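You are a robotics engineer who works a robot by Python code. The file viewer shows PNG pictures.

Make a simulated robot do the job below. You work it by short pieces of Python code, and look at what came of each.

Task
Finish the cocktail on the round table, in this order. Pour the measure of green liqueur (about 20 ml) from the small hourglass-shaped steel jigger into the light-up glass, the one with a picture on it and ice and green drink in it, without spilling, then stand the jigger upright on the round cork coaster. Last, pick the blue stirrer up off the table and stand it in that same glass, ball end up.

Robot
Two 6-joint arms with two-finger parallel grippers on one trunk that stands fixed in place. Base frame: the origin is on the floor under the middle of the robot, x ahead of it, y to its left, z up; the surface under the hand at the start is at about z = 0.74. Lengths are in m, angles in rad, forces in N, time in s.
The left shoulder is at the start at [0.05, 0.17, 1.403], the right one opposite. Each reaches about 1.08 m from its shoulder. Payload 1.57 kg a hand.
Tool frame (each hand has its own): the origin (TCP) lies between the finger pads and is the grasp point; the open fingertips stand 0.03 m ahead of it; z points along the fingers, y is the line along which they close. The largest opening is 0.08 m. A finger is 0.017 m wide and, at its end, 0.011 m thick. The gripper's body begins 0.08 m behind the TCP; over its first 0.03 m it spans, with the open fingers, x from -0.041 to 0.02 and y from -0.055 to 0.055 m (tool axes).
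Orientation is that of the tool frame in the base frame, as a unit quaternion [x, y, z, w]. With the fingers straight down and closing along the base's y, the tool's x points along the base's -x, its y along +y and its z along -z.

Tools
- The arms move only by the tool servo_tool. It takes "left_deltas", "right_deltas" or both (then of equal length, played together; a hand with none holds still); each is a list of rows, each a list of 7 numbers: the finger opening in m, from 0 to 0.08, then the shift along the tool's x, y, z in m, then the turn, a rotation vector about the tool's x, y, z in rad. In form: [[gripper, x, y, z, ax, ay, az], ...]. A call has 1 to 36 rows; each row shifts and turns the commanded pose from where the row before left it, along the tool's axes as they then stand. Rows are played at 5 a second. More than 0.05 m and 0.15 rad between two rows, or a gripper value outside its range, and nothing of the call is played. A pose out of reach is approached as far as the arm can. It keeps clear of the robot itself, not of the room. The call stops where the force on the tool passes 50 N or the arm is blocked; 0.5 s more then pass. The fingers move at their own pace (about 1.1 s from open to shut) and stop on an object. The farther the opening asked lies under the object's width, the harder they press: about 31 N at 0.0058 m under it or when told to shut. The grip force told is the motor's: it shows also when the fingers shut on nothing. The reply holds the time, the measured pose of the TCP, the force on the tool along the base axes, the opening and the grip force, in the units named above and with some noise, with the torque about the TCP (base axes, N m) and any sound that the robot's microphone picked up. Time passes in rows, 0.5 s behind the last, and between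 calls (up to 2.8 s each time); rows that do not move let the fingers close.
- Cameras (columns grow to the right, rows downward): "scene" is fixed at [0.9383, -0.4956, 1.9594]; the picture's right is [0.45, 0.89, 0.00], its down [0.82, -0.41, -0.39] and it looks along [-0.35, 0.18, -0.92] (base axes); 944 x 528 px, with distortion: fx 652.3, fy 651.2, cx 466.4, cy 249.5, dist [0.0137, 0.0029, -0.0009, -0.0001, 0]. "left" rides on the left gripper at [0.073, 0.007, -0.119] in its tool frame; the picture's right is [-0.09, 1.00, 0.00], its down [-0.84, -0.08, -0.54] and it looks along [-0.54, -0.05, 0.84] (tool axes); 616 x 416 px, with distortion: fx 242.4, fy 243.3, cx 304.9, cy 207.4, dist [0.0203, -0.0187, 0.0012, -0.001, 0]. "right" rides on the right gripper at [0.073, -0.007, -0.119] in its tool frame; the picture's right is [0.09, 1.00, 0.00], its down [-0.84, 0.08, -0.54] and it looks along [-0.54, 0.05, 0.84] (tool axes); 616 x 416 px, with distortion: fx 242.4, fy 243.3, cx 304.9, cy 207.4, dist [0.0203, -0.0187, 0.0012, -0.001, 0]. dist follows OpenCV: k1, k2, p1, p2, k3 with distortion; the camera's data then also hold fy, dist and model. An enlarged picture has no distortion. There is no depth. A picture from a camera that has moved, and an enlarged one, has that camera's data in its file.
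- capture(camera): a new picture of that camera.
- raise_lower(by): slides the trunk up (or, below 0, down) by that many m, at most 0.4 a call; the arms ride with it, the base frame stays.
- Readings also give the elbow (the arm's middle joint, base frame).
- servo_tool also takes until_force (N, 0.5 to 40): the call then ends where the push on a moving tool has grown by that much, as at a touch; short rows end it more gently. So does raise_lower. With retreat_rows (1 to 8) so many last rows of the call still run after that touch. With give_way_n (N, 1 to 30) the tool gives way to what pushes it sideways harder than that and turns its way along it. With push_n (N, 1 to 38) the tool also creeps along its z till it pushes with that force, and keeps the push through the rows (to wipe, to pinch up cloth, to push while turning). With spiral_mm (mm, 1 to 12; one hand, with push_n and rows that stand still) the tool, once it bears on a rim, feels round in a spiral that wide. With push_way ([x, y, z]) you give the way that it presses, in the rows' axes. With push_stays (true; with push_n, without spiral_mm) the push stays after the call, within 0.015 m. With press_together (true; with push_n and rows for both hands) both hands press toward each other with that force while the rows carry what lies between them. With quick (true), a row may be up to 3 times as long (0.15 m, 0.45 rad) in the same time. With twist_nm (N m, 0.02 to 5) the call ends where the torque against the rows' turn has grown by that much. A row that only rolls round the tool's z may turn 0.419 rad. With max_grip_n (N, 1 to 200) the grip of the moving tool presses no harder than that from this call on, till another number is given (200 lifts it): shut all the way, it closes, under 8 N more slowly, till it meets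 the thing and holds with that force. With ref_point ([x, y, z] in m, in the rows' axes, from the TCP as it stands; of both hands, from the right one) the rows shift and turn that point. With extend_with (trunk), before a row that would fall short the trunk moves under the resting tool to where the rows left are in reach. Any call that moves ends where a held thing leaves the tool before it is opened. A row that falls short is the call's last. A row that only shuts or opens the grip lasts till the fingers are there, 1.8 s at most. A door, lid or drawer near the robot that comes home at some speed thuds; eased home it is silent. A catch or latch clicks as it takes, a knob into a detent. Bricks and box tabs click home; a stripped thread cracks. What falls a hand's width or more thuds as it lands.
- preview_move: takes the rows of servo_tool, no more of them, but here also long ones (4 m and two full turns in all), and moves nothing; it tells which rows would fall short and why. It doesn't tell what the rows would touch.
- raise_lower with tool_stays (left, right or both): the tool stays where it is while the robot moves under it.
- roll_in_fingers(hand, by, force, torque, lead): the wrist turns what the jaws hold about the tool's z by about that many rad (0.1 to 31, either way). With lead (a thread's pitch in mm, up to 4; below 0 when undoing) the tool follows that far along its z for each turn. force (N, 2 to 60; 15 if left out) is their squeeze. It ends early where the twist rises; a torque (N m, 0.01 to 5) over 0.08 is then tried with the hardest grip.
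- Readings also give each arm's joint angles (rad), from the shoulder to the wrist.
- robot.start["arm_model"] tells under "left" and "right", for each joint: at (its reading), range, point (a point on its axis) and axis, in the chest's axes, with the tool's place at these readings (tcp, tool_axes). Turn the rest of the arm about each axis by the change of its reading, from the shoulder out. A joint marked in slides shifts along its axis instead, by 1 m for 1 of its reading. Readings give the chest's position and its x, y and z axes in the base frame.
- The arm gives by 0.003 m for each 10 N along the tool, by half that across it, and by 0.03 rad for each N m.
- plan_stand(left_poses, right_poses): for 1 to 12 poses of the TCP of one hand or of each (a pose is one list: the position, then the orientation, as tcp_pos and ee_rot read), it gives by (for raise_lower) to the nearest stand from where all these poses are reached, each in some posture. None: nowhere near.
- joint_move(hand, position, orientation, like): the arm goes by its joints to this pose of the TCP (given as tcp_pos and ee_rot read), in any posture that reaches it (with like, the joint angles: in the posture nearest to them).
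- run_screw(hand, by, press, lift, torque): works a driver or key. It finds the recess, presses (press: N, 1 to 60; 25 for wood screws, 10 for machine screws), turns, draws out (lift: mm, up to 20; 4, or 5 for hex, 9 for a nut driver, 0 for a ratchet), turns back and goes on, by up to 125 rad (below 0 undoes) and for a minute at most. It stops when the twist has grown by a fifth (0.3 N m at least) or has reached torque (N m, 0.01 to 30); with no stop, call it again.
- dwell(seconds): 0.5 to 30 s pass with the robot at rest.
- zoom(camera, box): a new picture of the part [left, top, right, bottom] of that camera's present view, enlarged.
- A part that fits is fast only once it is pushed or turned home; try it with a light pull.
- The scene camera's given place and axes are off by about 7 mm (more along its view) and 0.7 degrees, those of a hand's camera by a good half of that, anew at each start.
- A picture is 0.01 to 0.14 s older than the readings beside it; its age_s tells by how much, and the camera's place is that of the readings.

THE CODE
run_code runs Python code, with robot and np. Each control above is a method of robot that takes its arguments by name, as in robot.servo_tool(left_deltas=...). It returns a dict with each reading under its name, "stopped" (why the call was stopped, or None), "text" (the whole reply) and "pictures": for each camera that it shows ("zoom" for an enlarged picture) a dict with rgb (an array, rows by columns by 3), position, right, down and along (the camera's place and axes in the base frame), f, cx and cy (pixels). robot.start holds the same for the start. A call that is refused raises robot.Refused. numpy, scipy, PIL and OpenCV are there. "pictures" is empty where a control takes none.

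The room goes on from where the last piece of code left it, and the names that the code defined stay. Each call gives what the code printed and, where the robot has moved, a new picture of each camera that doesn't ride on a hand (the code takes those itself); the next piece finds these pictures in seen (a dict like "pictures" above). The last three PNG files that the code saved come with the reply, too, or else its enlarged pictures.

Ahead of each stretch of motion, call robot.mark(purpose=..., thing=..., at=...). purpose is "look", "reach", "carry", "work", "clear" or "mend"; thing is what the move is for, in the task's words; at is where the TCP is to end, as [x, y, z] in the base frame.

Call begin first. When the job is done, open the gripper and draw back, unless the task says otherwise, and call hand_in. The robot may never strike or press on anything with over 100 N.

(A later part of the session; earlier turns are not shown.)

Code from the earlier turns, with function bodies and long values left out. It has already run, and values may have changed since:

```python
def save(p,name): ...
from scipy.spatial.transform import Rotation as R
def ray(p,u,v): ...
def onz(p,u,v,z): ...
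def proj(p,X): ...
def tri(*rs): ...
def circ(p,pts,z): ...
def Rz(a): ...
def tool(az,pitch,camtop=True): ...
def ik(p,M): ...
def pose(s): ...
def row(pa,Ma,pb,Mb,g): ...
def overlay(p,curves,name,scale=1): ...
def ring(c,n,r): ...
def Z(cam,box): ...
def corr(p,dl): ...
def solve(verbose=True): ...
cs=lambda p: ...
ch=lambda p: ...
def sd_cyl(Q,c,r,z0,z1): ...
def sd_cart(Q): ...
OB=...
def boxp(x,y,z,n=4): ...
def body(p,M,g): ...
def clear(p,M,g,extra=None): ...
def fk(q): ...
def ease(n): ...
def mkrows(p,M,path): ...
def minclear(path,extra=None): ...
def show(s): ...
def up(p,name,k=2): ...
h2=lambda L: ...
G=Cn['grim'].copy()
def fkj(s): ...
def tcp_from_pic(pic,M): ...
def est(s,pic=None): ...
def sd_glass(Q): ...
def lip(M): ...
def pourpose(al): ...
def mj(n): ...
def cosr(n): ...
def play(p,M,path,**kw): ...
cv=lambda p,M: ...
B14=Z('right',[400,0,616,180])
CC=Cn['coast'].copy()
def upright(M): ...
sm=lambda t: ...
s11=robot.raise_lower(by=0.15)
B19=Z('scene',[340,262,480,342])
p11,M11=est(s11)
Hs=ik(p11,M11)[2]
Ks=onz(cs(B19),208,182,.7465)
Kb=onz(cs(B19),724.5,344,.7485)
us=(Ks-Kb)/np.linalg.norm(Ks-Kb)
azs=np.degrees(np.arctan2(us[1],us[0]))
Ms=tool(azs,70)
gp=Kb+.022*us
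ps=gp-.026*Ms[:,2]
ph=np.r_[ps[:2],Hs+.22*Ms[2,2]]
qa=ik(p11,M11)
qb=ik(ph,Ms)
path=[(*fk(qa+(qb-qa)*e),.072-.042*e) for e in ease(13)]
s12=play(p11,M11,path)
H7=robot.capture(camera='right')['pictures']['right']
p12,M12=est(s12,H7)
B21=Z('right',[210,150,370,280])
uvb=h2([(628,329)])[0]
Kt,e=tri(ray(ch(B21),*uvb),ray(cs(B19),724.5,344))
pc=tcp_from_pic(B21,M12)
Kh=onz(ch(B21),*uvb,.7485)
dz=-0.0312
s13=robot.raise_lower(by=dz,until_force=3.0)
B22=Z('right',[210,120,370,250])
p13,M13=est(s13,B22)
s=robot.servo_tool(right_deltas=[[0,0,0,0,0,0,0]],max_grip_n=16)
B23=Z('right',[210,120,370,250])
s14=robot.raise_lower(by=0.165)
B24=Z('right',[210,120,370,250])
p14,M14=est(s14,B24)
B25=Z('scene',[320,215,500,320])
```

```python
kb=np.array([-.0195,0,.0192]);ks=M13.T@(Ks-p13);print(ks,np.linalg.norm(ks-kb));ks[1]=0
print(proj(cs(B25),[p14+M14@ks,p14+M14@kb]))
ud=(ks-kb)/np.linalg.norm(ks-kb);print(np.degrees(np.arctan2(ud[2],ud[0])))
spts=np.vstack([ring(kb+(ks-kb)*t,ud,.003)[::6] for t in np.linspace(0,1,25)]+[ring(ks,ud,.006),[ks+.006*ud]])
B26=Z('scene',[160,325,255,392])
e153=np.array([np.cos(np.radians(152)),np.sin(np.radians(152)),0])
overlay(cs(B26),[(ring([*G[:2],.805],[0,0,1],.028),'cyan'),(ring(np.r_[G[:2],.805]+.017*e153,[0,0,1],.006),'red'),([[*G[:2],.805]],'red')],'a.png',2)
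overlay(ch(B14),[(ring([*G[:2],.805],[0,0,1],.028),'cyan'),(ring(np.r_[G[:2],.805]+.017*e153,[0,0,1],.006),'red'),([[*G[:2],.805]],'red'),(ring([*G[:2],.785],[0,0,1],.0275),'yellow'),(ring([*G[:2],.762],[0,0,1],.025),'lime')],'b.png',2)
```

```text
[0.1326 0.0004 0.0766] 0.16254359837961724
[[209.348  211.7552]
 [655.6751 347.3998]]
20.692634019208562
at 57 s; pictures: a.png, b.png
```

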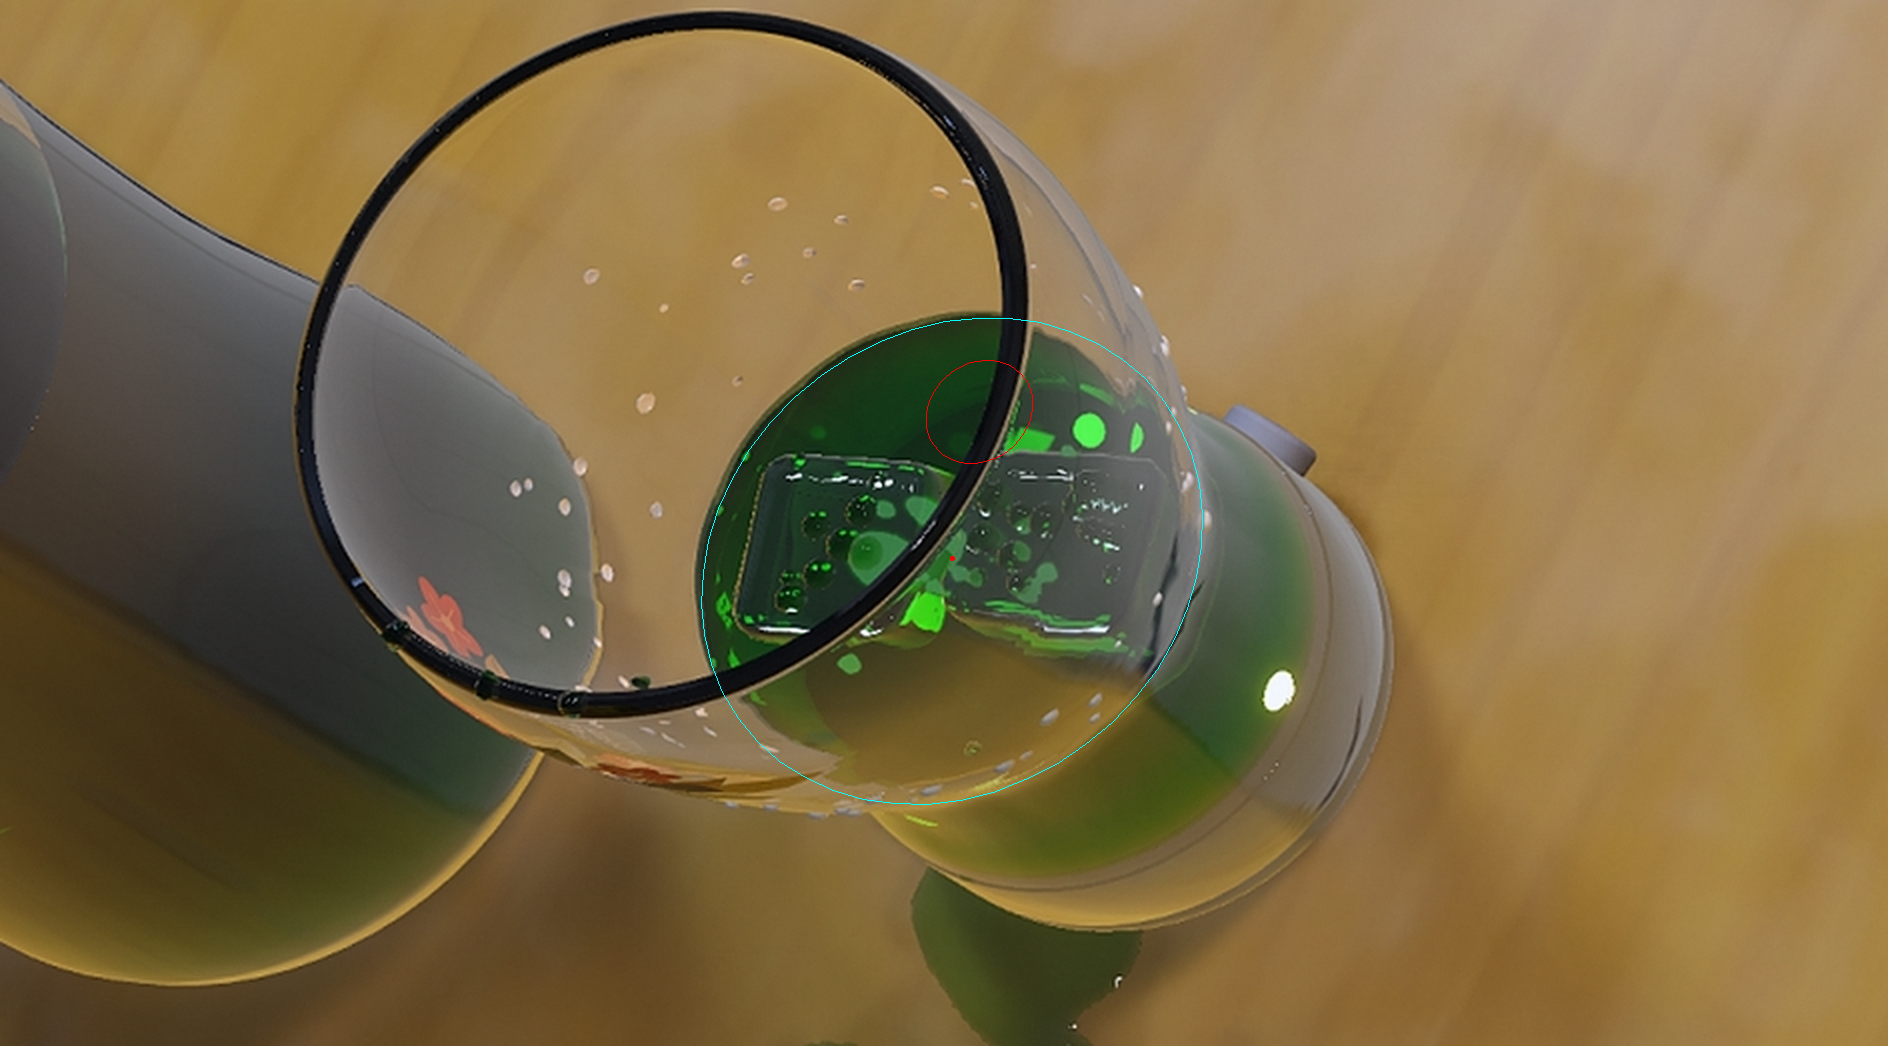

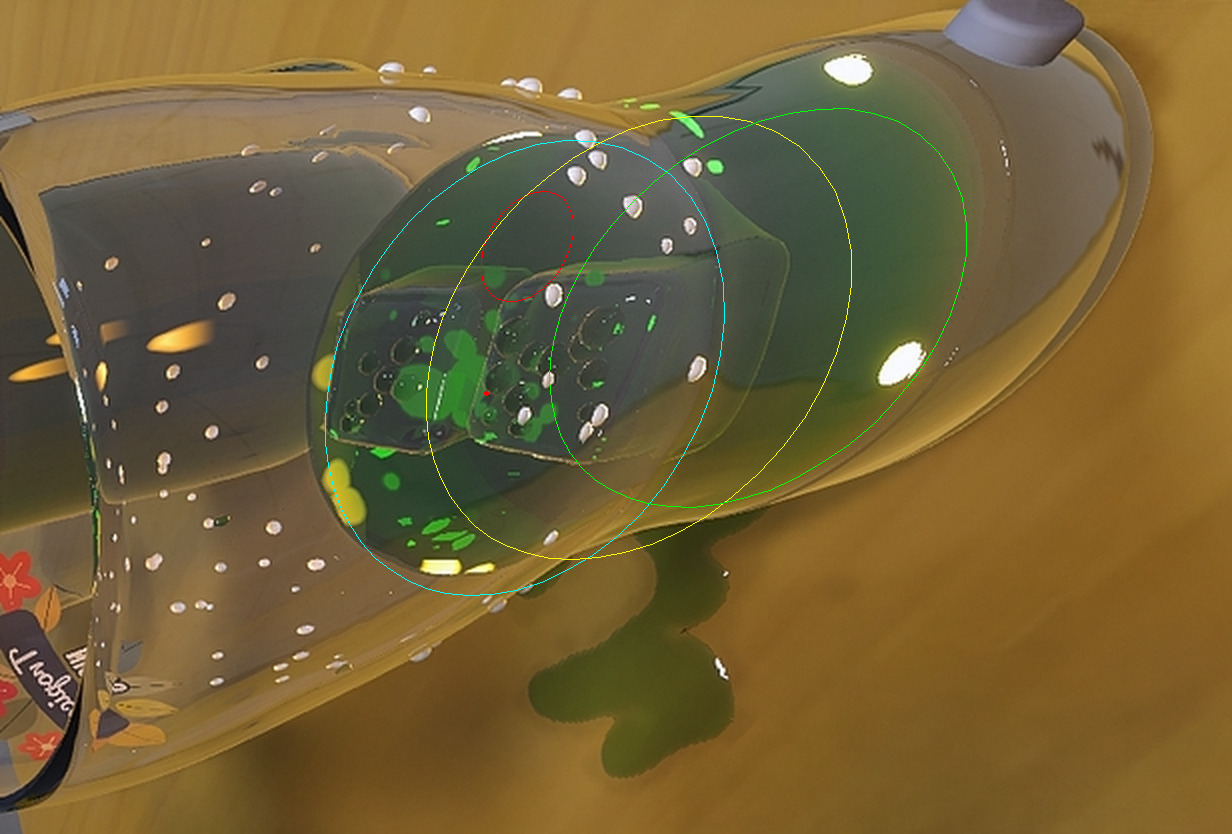

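```python
Hc=ik(p14,M14)[2]
Mf=tool(-55,np.degrees(np.arctan2(ud[2],ud[0])),False);print(Mf@ud)
Mf=R.from_rotvec(np.cross([0,0,1.],e153)*np.radians(3)).as_matrix()@Mf;print(Mf@ud)
foot=G[:2]+.0166*e153[:2]
pf=np.r_[foot-(Mf@ks)[:2],Hc+.22*Mf[2,2]];print(pf,pf+Mf@ks)
qa=ik(p14,M14);qb=ik(pf,Mf);print(qa,qb)
N=22;path=[]
for t in np.arange(1,N+1)/N:
    e=np.r_[[sm(t)]*3,[sm(t/.8)]*3];path.append((*fk(qa+(qb-qa)*e),0))
mc=minclear([(p,M,.006) for p,M,g in path],spts);print(mc)
rows=np.array(mkrows(p14,M14,path));print(np.linalg.norm(rows[:,1:4],axis=1).max(),np.linalg.norm(rows[:,4:],axis=1).max())
drop=(pf+Mf@ks)[2]-.767;print(drop,clear(pf-[0,0,drop],Mf,.006),clear(pf-[0,0,drop],Mf,.04))
assert min(v[0] for v in mc.values())>.012
robot.mark(purpose='carry',thing='blue stirrer into the light-up glass',at=list(map(float,pf-[0,0,drop])))
s15=play(p14,M14,path)
H8=robot.capture(camera='right')['pictures']['right'];p15,M15=est(s15,H8);print(p15-pf,R.from_matrix(Mf.T@M15).as_rotvec(),p15+M15@ks-np.r_[foot,0])
pc=tcp_from_pic(H8,M15)
overlay(ch(H8),[([pc+M15@(kb+(ks-kb)*t) for t in np.linspace(0,1,10)],'red'),(ring(G[:3],[0,0,1],G[3]),'red')],'a.png',2)
B27=Z('scene',[110,270,290,390]);overlay(cs(B27),[([p15+M15@ks],'red'),([p15+M15@kb],'red')],'b.png',2)
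```

```text
[ 0.  0. -1.]
[ 0.0462 -0.0246 -0.9986]
[ 0.4426 -0.7367  1.0774] [ 0.4638 -0.7607  0.9276]
[ 0.2225  0.5847  1.1454 -0.2976 -1.7552 -1.041 ] [ 0.9706  0.4789  1.1454  0.0583 -0.315  -0.0363]
{'glass': (0.03, 'held', 17), 'bottle': (0.06, 'held', 21), 'shot': (0.208, 'held', 21), 'rum': (0.191, 'held', 15), 'carton': (0.116, 'fing', 11), 'table': (0.098, 'held', 8), 'jigger': (0.111, 'held', 2)}
0.036927790766125256 0.1847446140254278
0.16064261752589037 {'glass': (0.007, 'fing'), 'bottle': (0.052, 'fing'), 'shot': (0.192, 'fing'), 'rum': (0.229, 'fing'), 'carton': (0.224, 'fing'), 'table': (0.114, 'cam'), 'jigger': (0.081, 'cam')} {'glass': (0.007, 'fing'), 'bottle': (0.04, 'fing'), 'shot': (0.185, 'fing'), 'rum': (0.222, 'fing'), 'carton': (0.209, 'fing'), 'table': (0.114, 'cam'), 'jigger': (0.081, 'cam')}
Traceback (most recent call last):
  File "code33", line 16, in <module>
    s15=play(p14,M14,path)
  File "code22", line 9, in play
    s=robot.servo_tool(right_deltas=rows,**kw);show(s);return s
Refused: row 6 steps farther than a row can; nothing moved
at 57 s; pictures: scene
```

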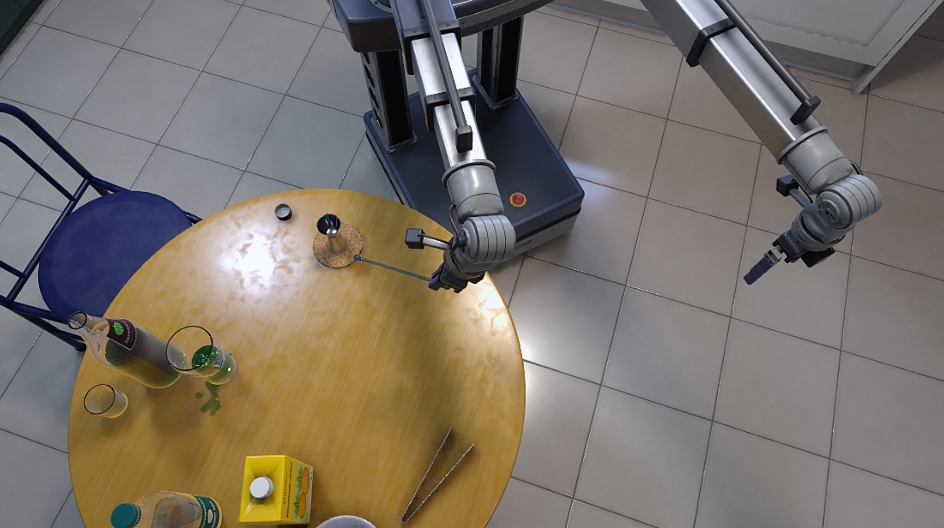

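```python
N=26;path=[]
for t in np.arange(1,N+1)/N:
    e=np.r_[[sm(t)]*3,[sm(t/.87)]*3];path.append((*fk(qa+(qb-qa)*e),0))
mc=minclear([(p,M,.006) for p,M,g in path],spts);print(mc)
assert min(v[0] for v in mc.values())>.015
robot.mark(purpose='carry',thing='blue stirrer into the light-up glass',at=list(map(float,pf-[0,0,drop])))
s15=play(p14,M14,path)
H8=robot.capture(camera='right')['pictures']['right'];p15,M15=est(s15,H8);print(p15-pf,R.from_matrix(Mf.T@M15).as_rotvec(),p15+M15@ks-np.r_[foot,0])
pc=tcp_from_pic(H8,M15)
overlay(ch(H8),[([pc+M15@(kb+(ks-kb)*t) for t in np.linspace(0,1,10)],'red'),(ring(G[:3],[0,0,1],G[3]),'red')],'a.png',2)
B27=Z('scene',[110,270,290,390]);overlay(cs(B27),[([p15+M15@ks],'red'),([p15+M15@kb],'red')],'b.png',2)
```

```text
{'glass': (0.025, 'held', 20), 'bottle': (0.06, 'held', 25), 'shot': (0.208, 'held', 25), 'rum': (0.199, 'fing', 17), 'carton': (0.127, 'fing', 13), 'table': (0.098, 'held', 10), 'jigger': (0.108, 'held', 3)}
{'stopped': None, 'time': 62.5, 'right_tcp_pos': [0.4407, -0.7361, 1.0776], 'right_ee_rot': [0.381, 0.713, -0.263, 0.526], 'right_force': [-0.6, 0.0, -0.3], 'right_wrist_torque': [-0.02, -0.02, 0.0], 'right_finger_gap': 0.0054, 'right_finger_force': 15.9, 'right_joint angles': [0.972, 0.0, 0.044, 0.033, 0.059, -0.312, -0.035], 'right_elbow': [0.2611, -0.4806, 1.1462], "right joints allow a turn about the tool's z of": [2.967, -2.967], 'chest position': [-0.0, -0.0006, 1.1453]}
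[-0.0017  0.0011  0.0003] [ 0.0019 -0.0023  0.0027] [-0.0013  0.001   0.928 ]
at 63 s; pictures: scene, a.png, b.png
```

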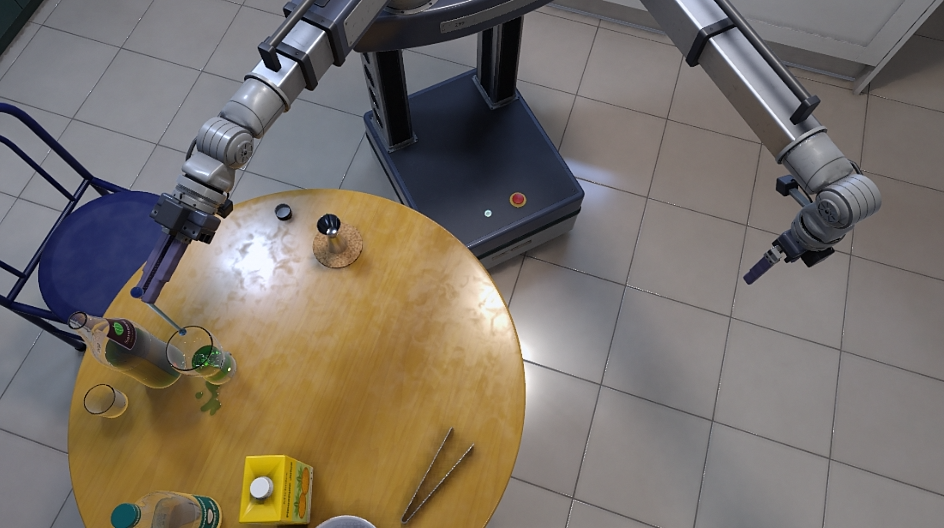

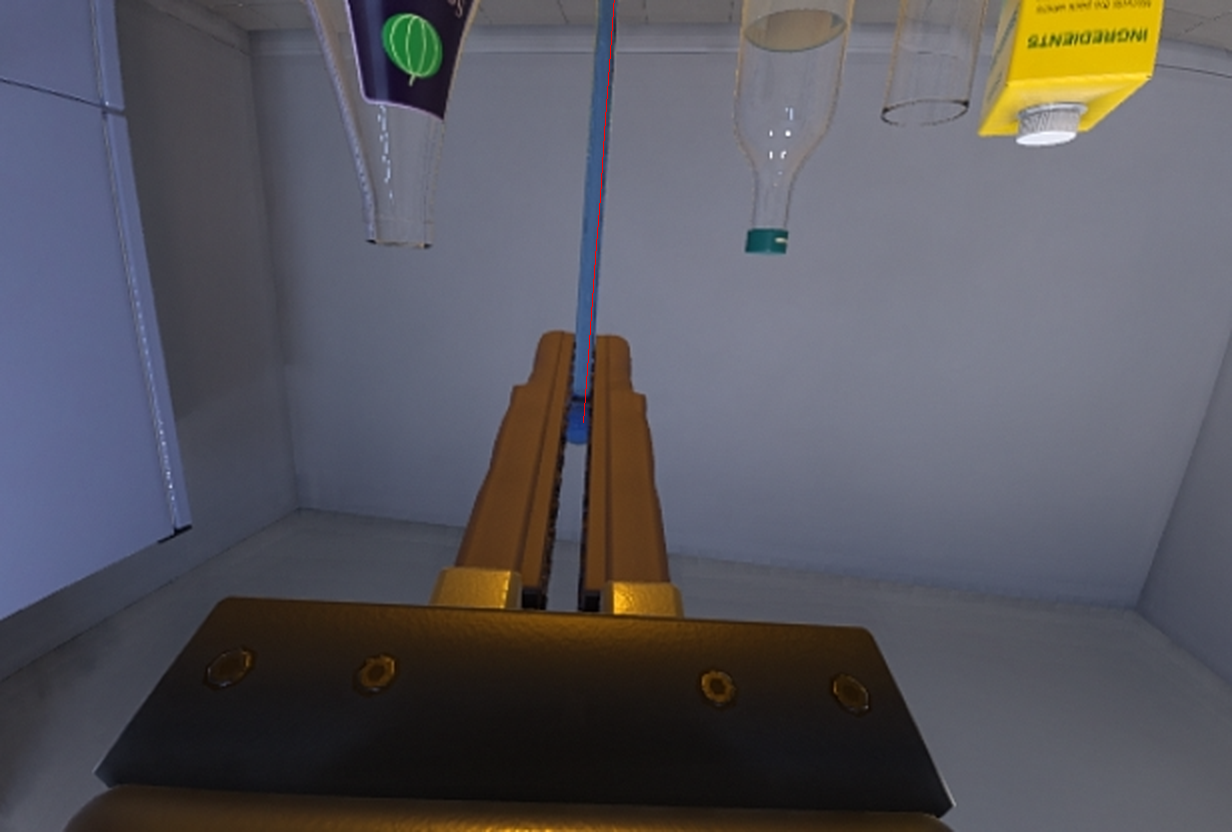

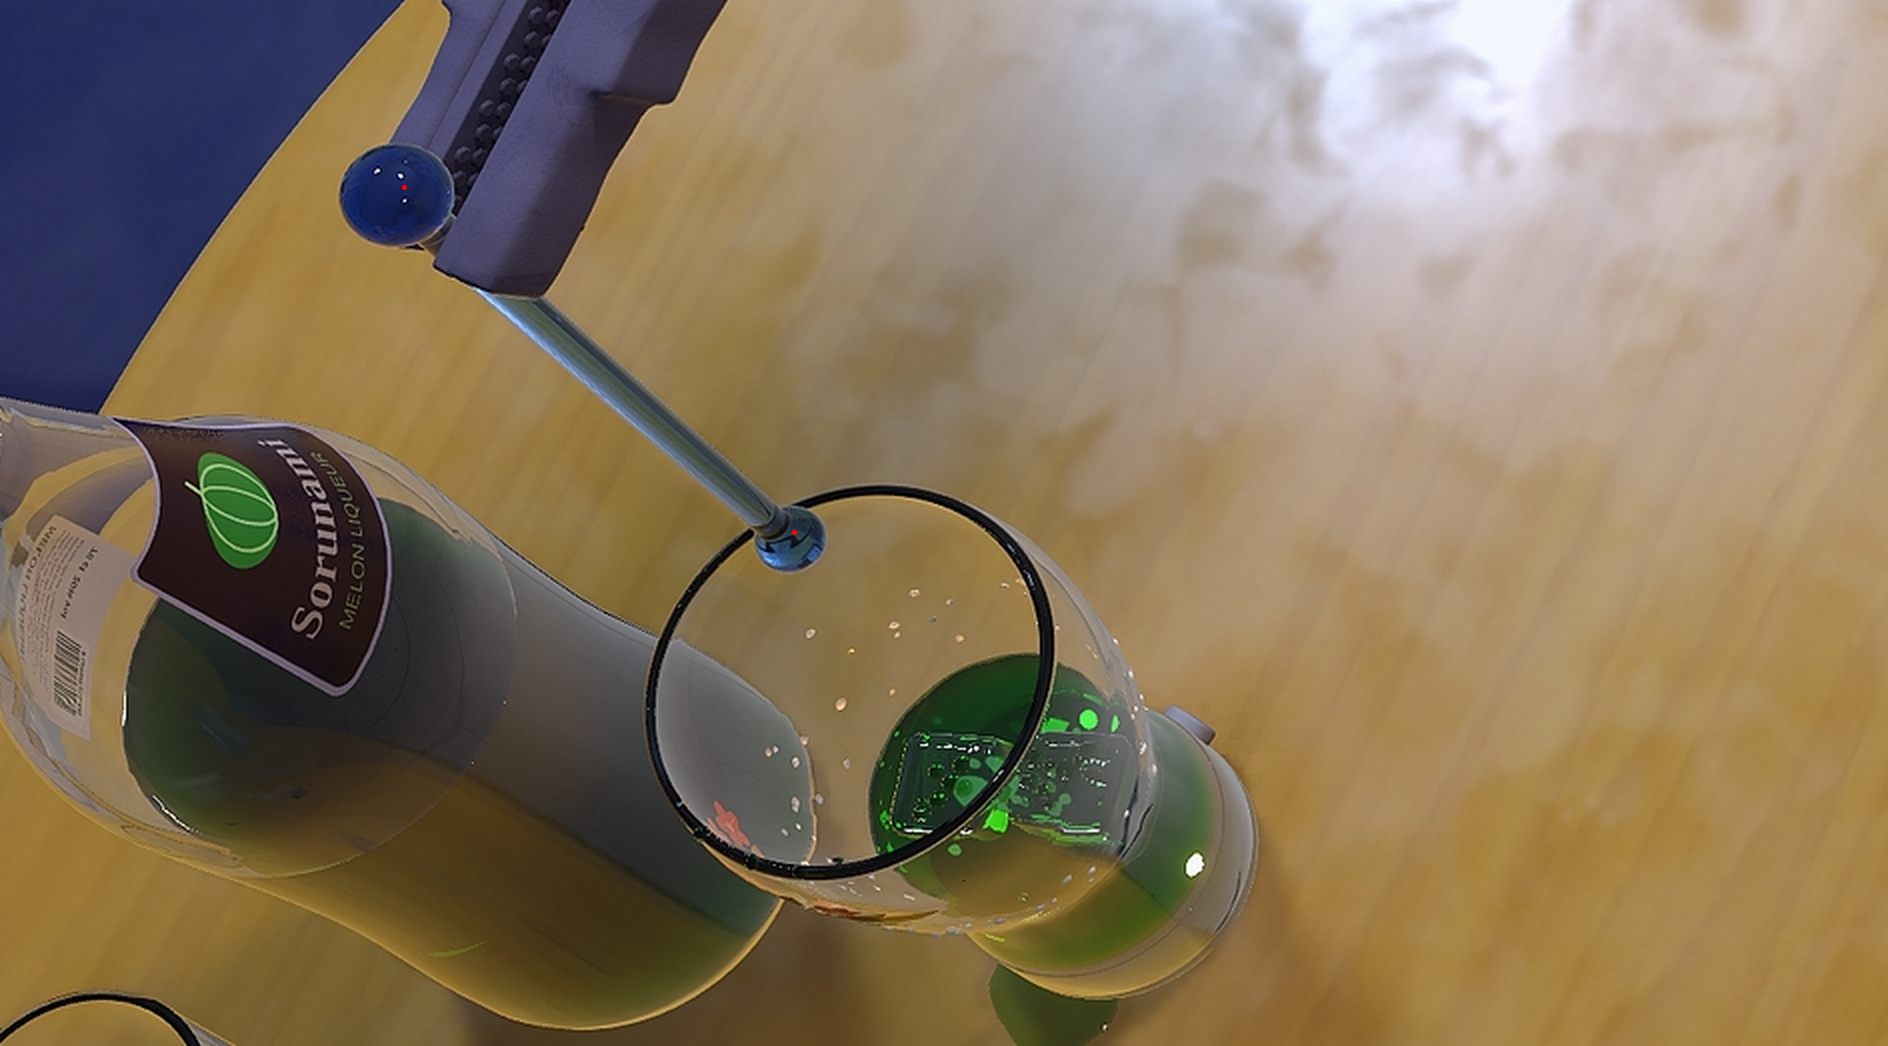

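```python
k=onz(cs(B27),*h2([(790,538)])[0],.928);print(k[:2]-G[:2],np.linalg.norm(k[:2]-G[:2]))
s=robot.raise_lower(by=-0.105);show(s)
s16=robot.raise_lower(by=-0.058,until_force=1.5);show(s16)
H9=robot.capture(camera='right')['pictures']['right'];p16,M16=est(s16,H9);print(p16,p16+M16@ks)
pc=tcp_from_pic(H9,M16)
overlay(ch(H9),[([pc+M16@kb],'red'),(ring(G[:3],[0,0,1],G[3]),'red')],'a.png',2)
B28=Z('scene',[140,300,270,390]);overlay(cs(B28),[([p16+M16@ks],'red'),([p16+M16@kb],'red'),(ring(G[:3],[0,0,1],G[3]),'red')],'b.png',2)
```

```text
[-0.0153  0.0078] 0.017128753879121758
{'stopped': None, 'time': 64.3, 'right_tcp_pos': [0.4406, -0.7364, 0.9718], 'right_ee_rot': [0.381, 0.713, -0.264, 0.527], 'right_force': [0.4, 0.7, -0.5], 'right_wrist_torque': [0.02, 0.01, -0.01], 'right_finger_gap': 0.0054, 'right_finger_force': 15.9, 'right_joint angles': [0.972, 0.0, 0.044, 0.033, 0.061, -0.312, -0.037], 'right_elbow': [0.2633, -0.4812, 1.0406], 'chest position': [0.0003, -0.0009, 1.0401]}
{'stopped': 'the force on the tool changed by as much as was asked; the commanded pose is now the measured one', 'time': 68.0, 'right_tcp_pos': [0.4401, -0.7369, 0.9232], 'right_ee_rot': [0.38, 0.713, -0.263, 0.527], 'right_force': [0.1, -0.5, 0.4], 'right_wrist_torque': [-0.06, -0.06, -0.02], 'right_finger_gap': 0.0054, 'right_finger_force': 16.4, 'right_joint angles': [0.974, 0.0, 0.044, 0.033, 0.065, -0.311, -0.04], 'right_elbow': [0.2629, -0.4833, 0.9904], 'chest position': [-0.0, -0.0002, 0.9911]}
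[ 0.4402 -0.7365  0.923 ] [ 0.4619 -0.7609  0.7734]
at 68 s; pictures: scene, a.png, b.png
```

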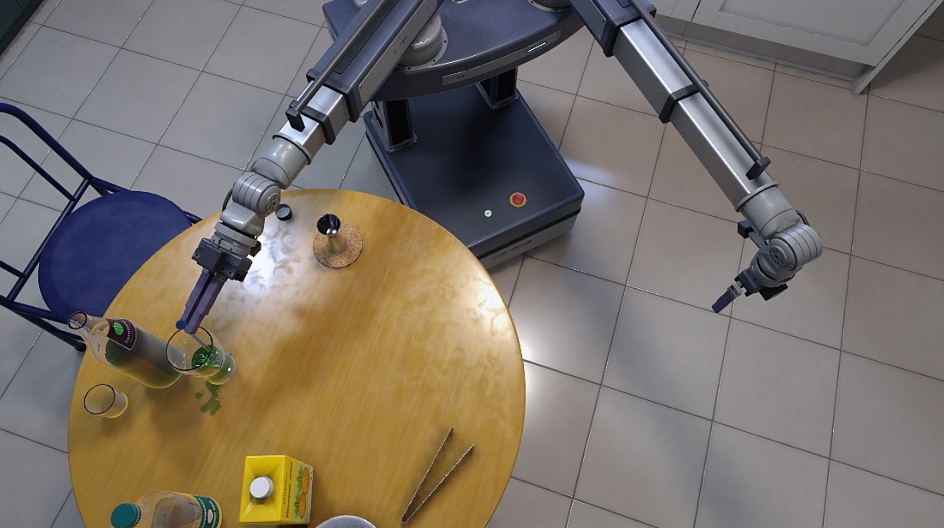

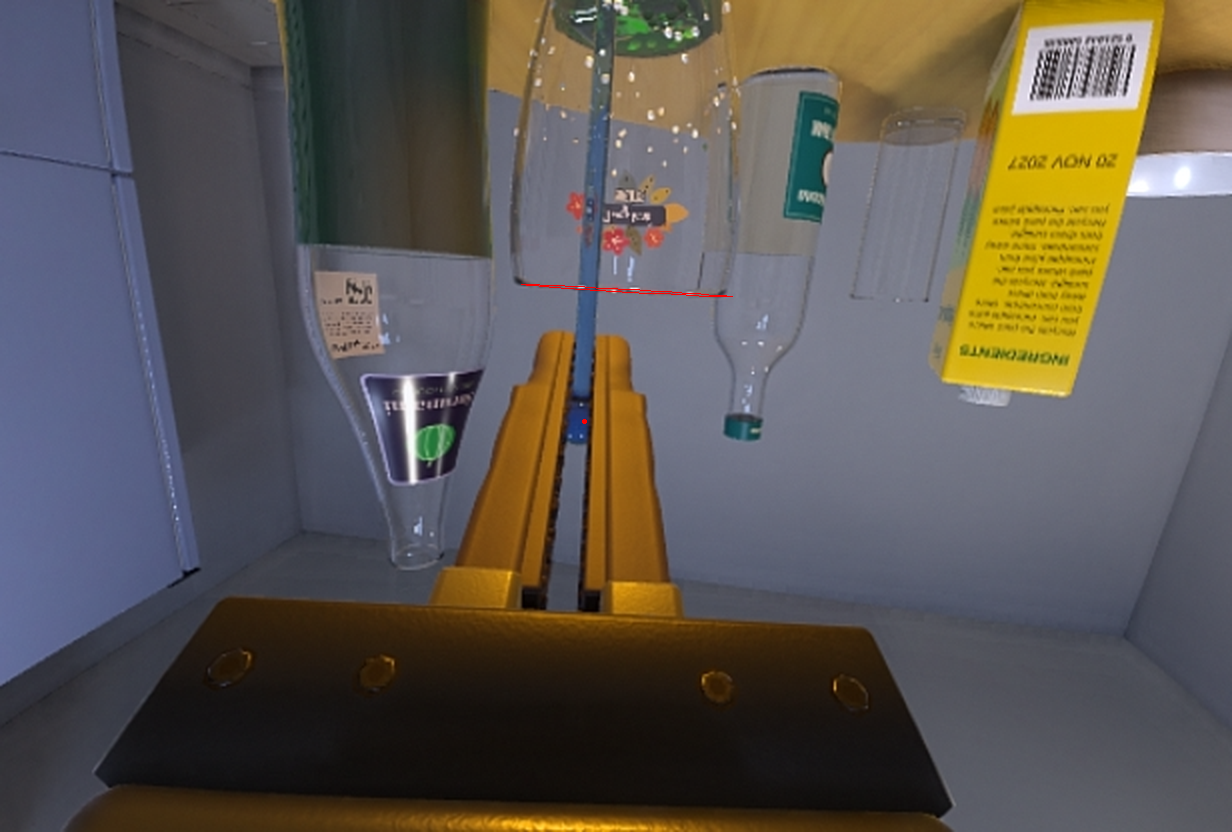

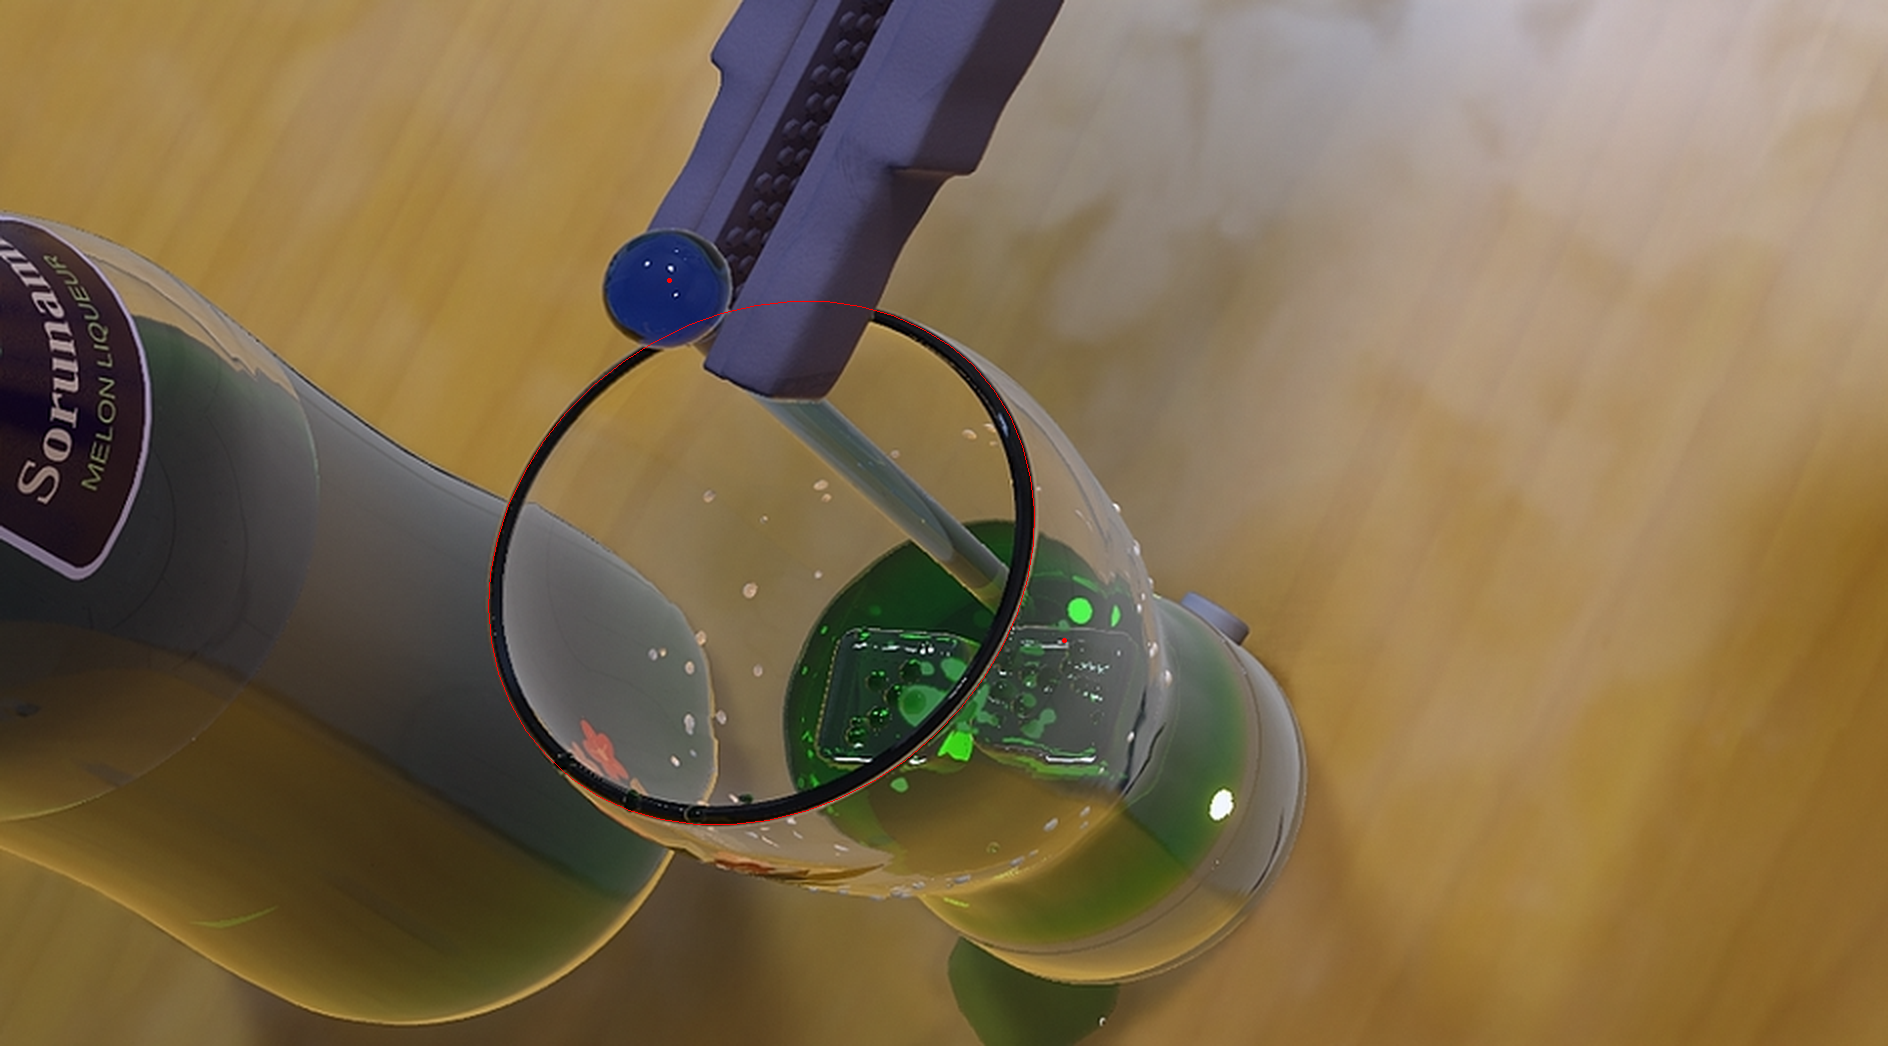

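```python
robot.mark(purpose='clear',thing='blue stirrer',at=list(map(float,p16+[0,0,.15])))
s17=robot.servo_tool(right_deltas=[[.05,0,0,0,0,0,0]]);show(s17)
H10=robot.capture(camera='right')['pictures']['right'];up(H10,'a.png')
B29=Z('scene',[140,300,270,390]);save(B29,'b.png')
print(minclear([(p16+[0,0,h],M16,.05) for h in np.arange(0,.16,.01)]))
```

```text
{'stopped': None, 'time': 69.0, 'left_mean force': [-0.08, 0.28, -0.05], 'right_tcp_pos': [0.4405, -0.7369, 0.9231], 'right_ee_rot': [0.381, 0.713, -0.263, 0.527], 'right_force': [0.6, -0.6, -0.3], 'right_mean force': [0.07, 0.17, 0.3], 'right_wrist_torque': [-0.01, -0.03, 0.01], 'right_finger_gap': 0.0501, 'right_finger_force': 0.1, 'right_joint angles': [0.974, 0.0, 0.044, 0.033, 0.063, -0.311, -0.038], 'right_elbow': [0.2649, -0.4828, 0.9913], "right joints allow a turn about the tool's z of": [2.967, -2.967], 'chest position': [-0.0, -0.0003, 0.9911]}
{'glass': (0.014, 'fing', 0), 'bottle': (0.037, 'fing', 0), 'shot': (0.187, 'fing', 0), 'rum': (0.222, 'fing', 0), 'carton': (0.207, 'fing', 0), 'table': (0.119, 'cam', 0), 'jigger': (0.082, 'cam', 0)}
at 69 s; pictures: scene, a.png, b.png
```

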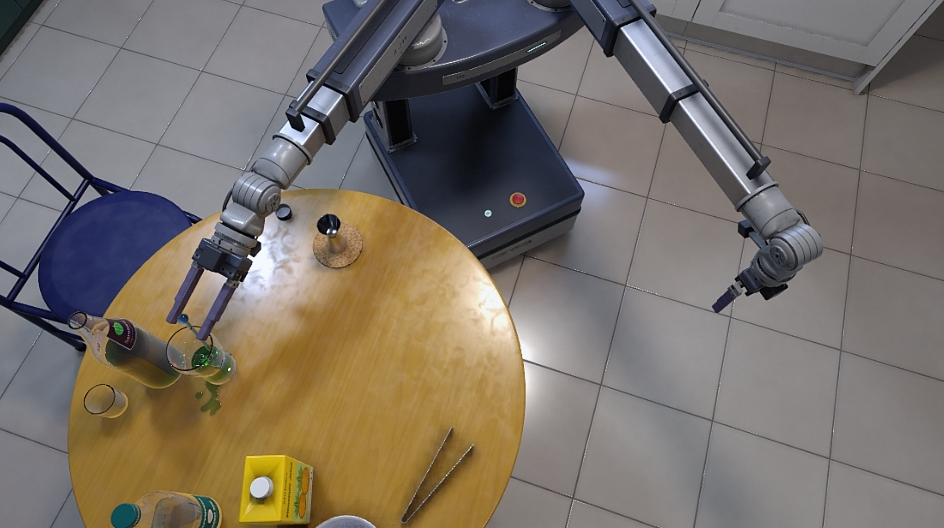

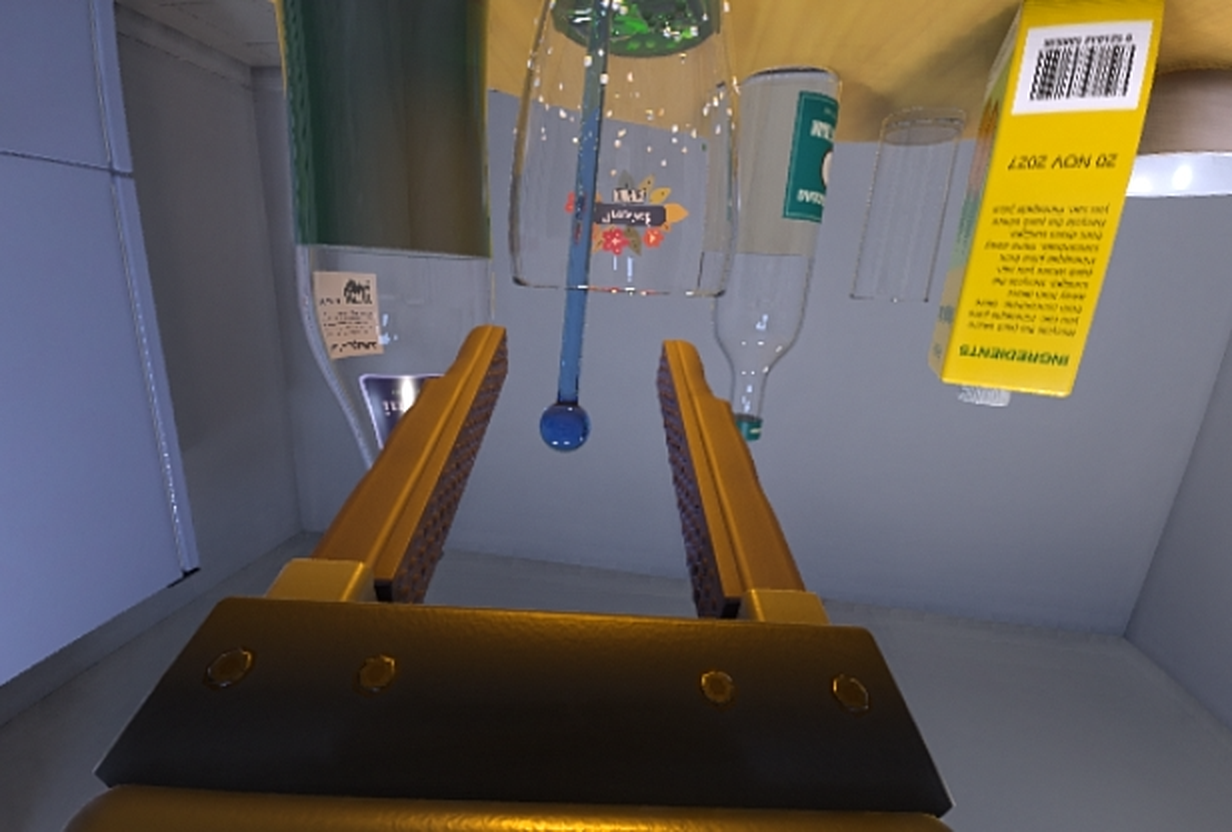

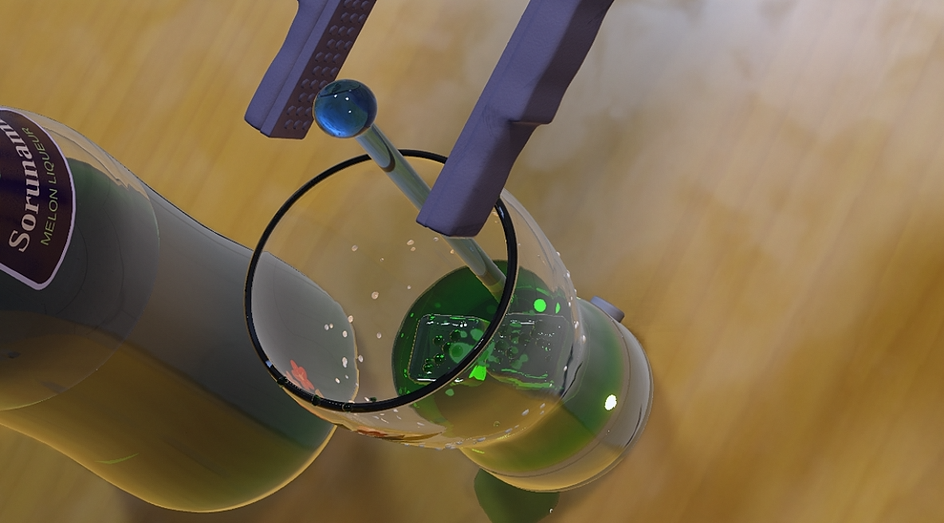

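```python
robot.mark(purpose='clear',thing='blue stirrer',at=list(map(float,p16+[0,0,.18])))
s18=robot.raise_lower(by=0.18);show(s18)
E1=Z('scene',[110,295,330,425]);save(E1,'a.png')
E2=Z('scene',[260,190,420,280]);save(E2,'b.png')
```

```text
{'stopped': None, 'time': 71.6, 'right_tcp_pos': [0.4412, -0.7371, 1.1036], 'right_ee_rot': [0.38, 0.714, -0.262, 0.527], 'right_force': [-0.7, 0.4, 0.3], 'right_wrist_torque': [0.01, -0.03, -0.02], 'right_finger_gap': 0.0501, 'right_finger_force': 0.0, 'right_joint angles': [0.974, 0.0, 0.044, 0.035, 0.063, -0.312, -0.038], 'right_elbow': [0.263, -0.4839, 1.1737], 'chest position': [-0.0002, -0.0001, 1.1722]}
at 72 s; pictures: scene, a.png, b.png
```

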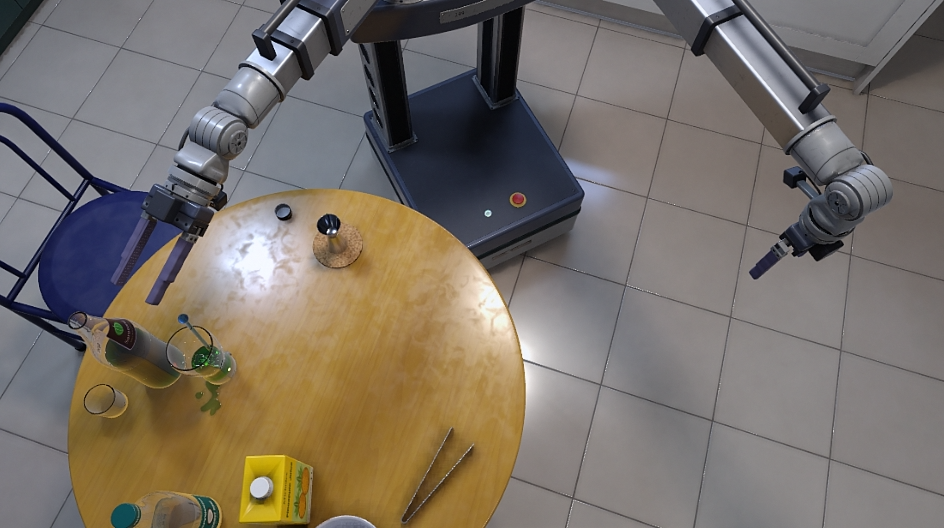

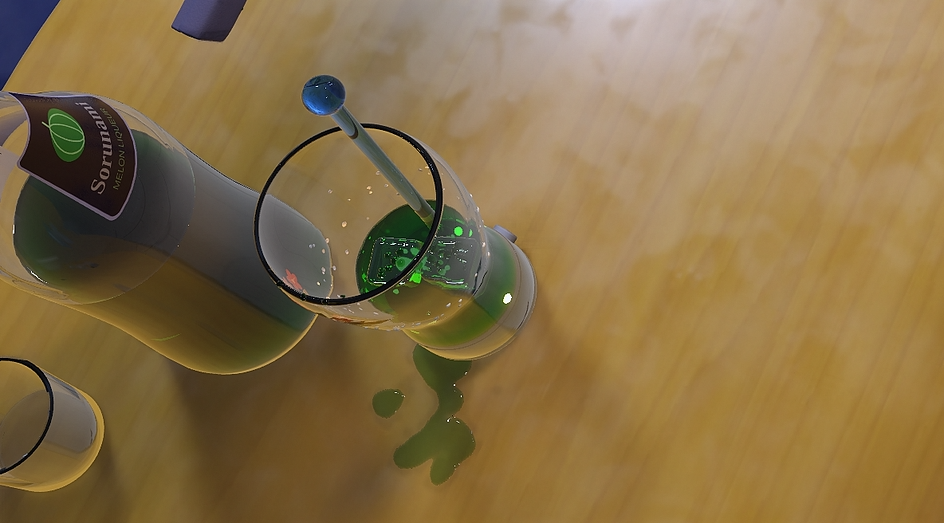

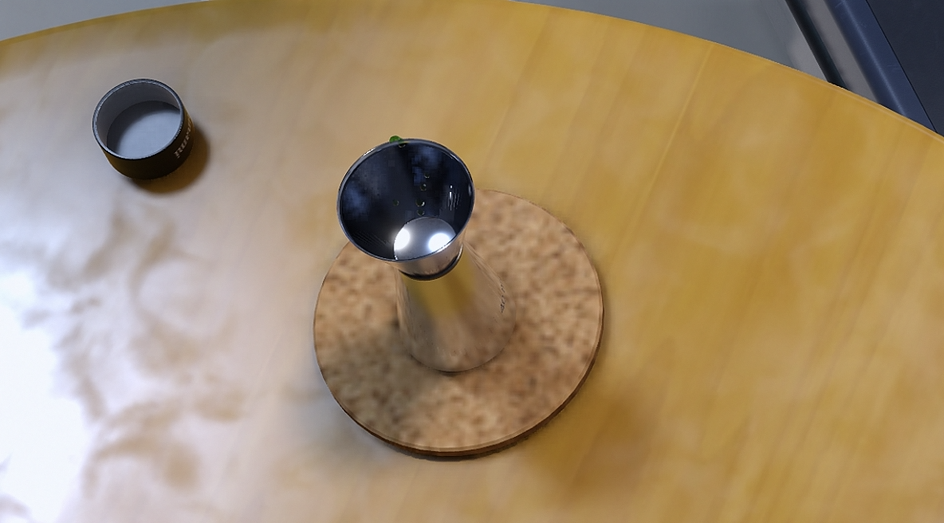

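Request:
hand_in()

```text
Handed in.
```

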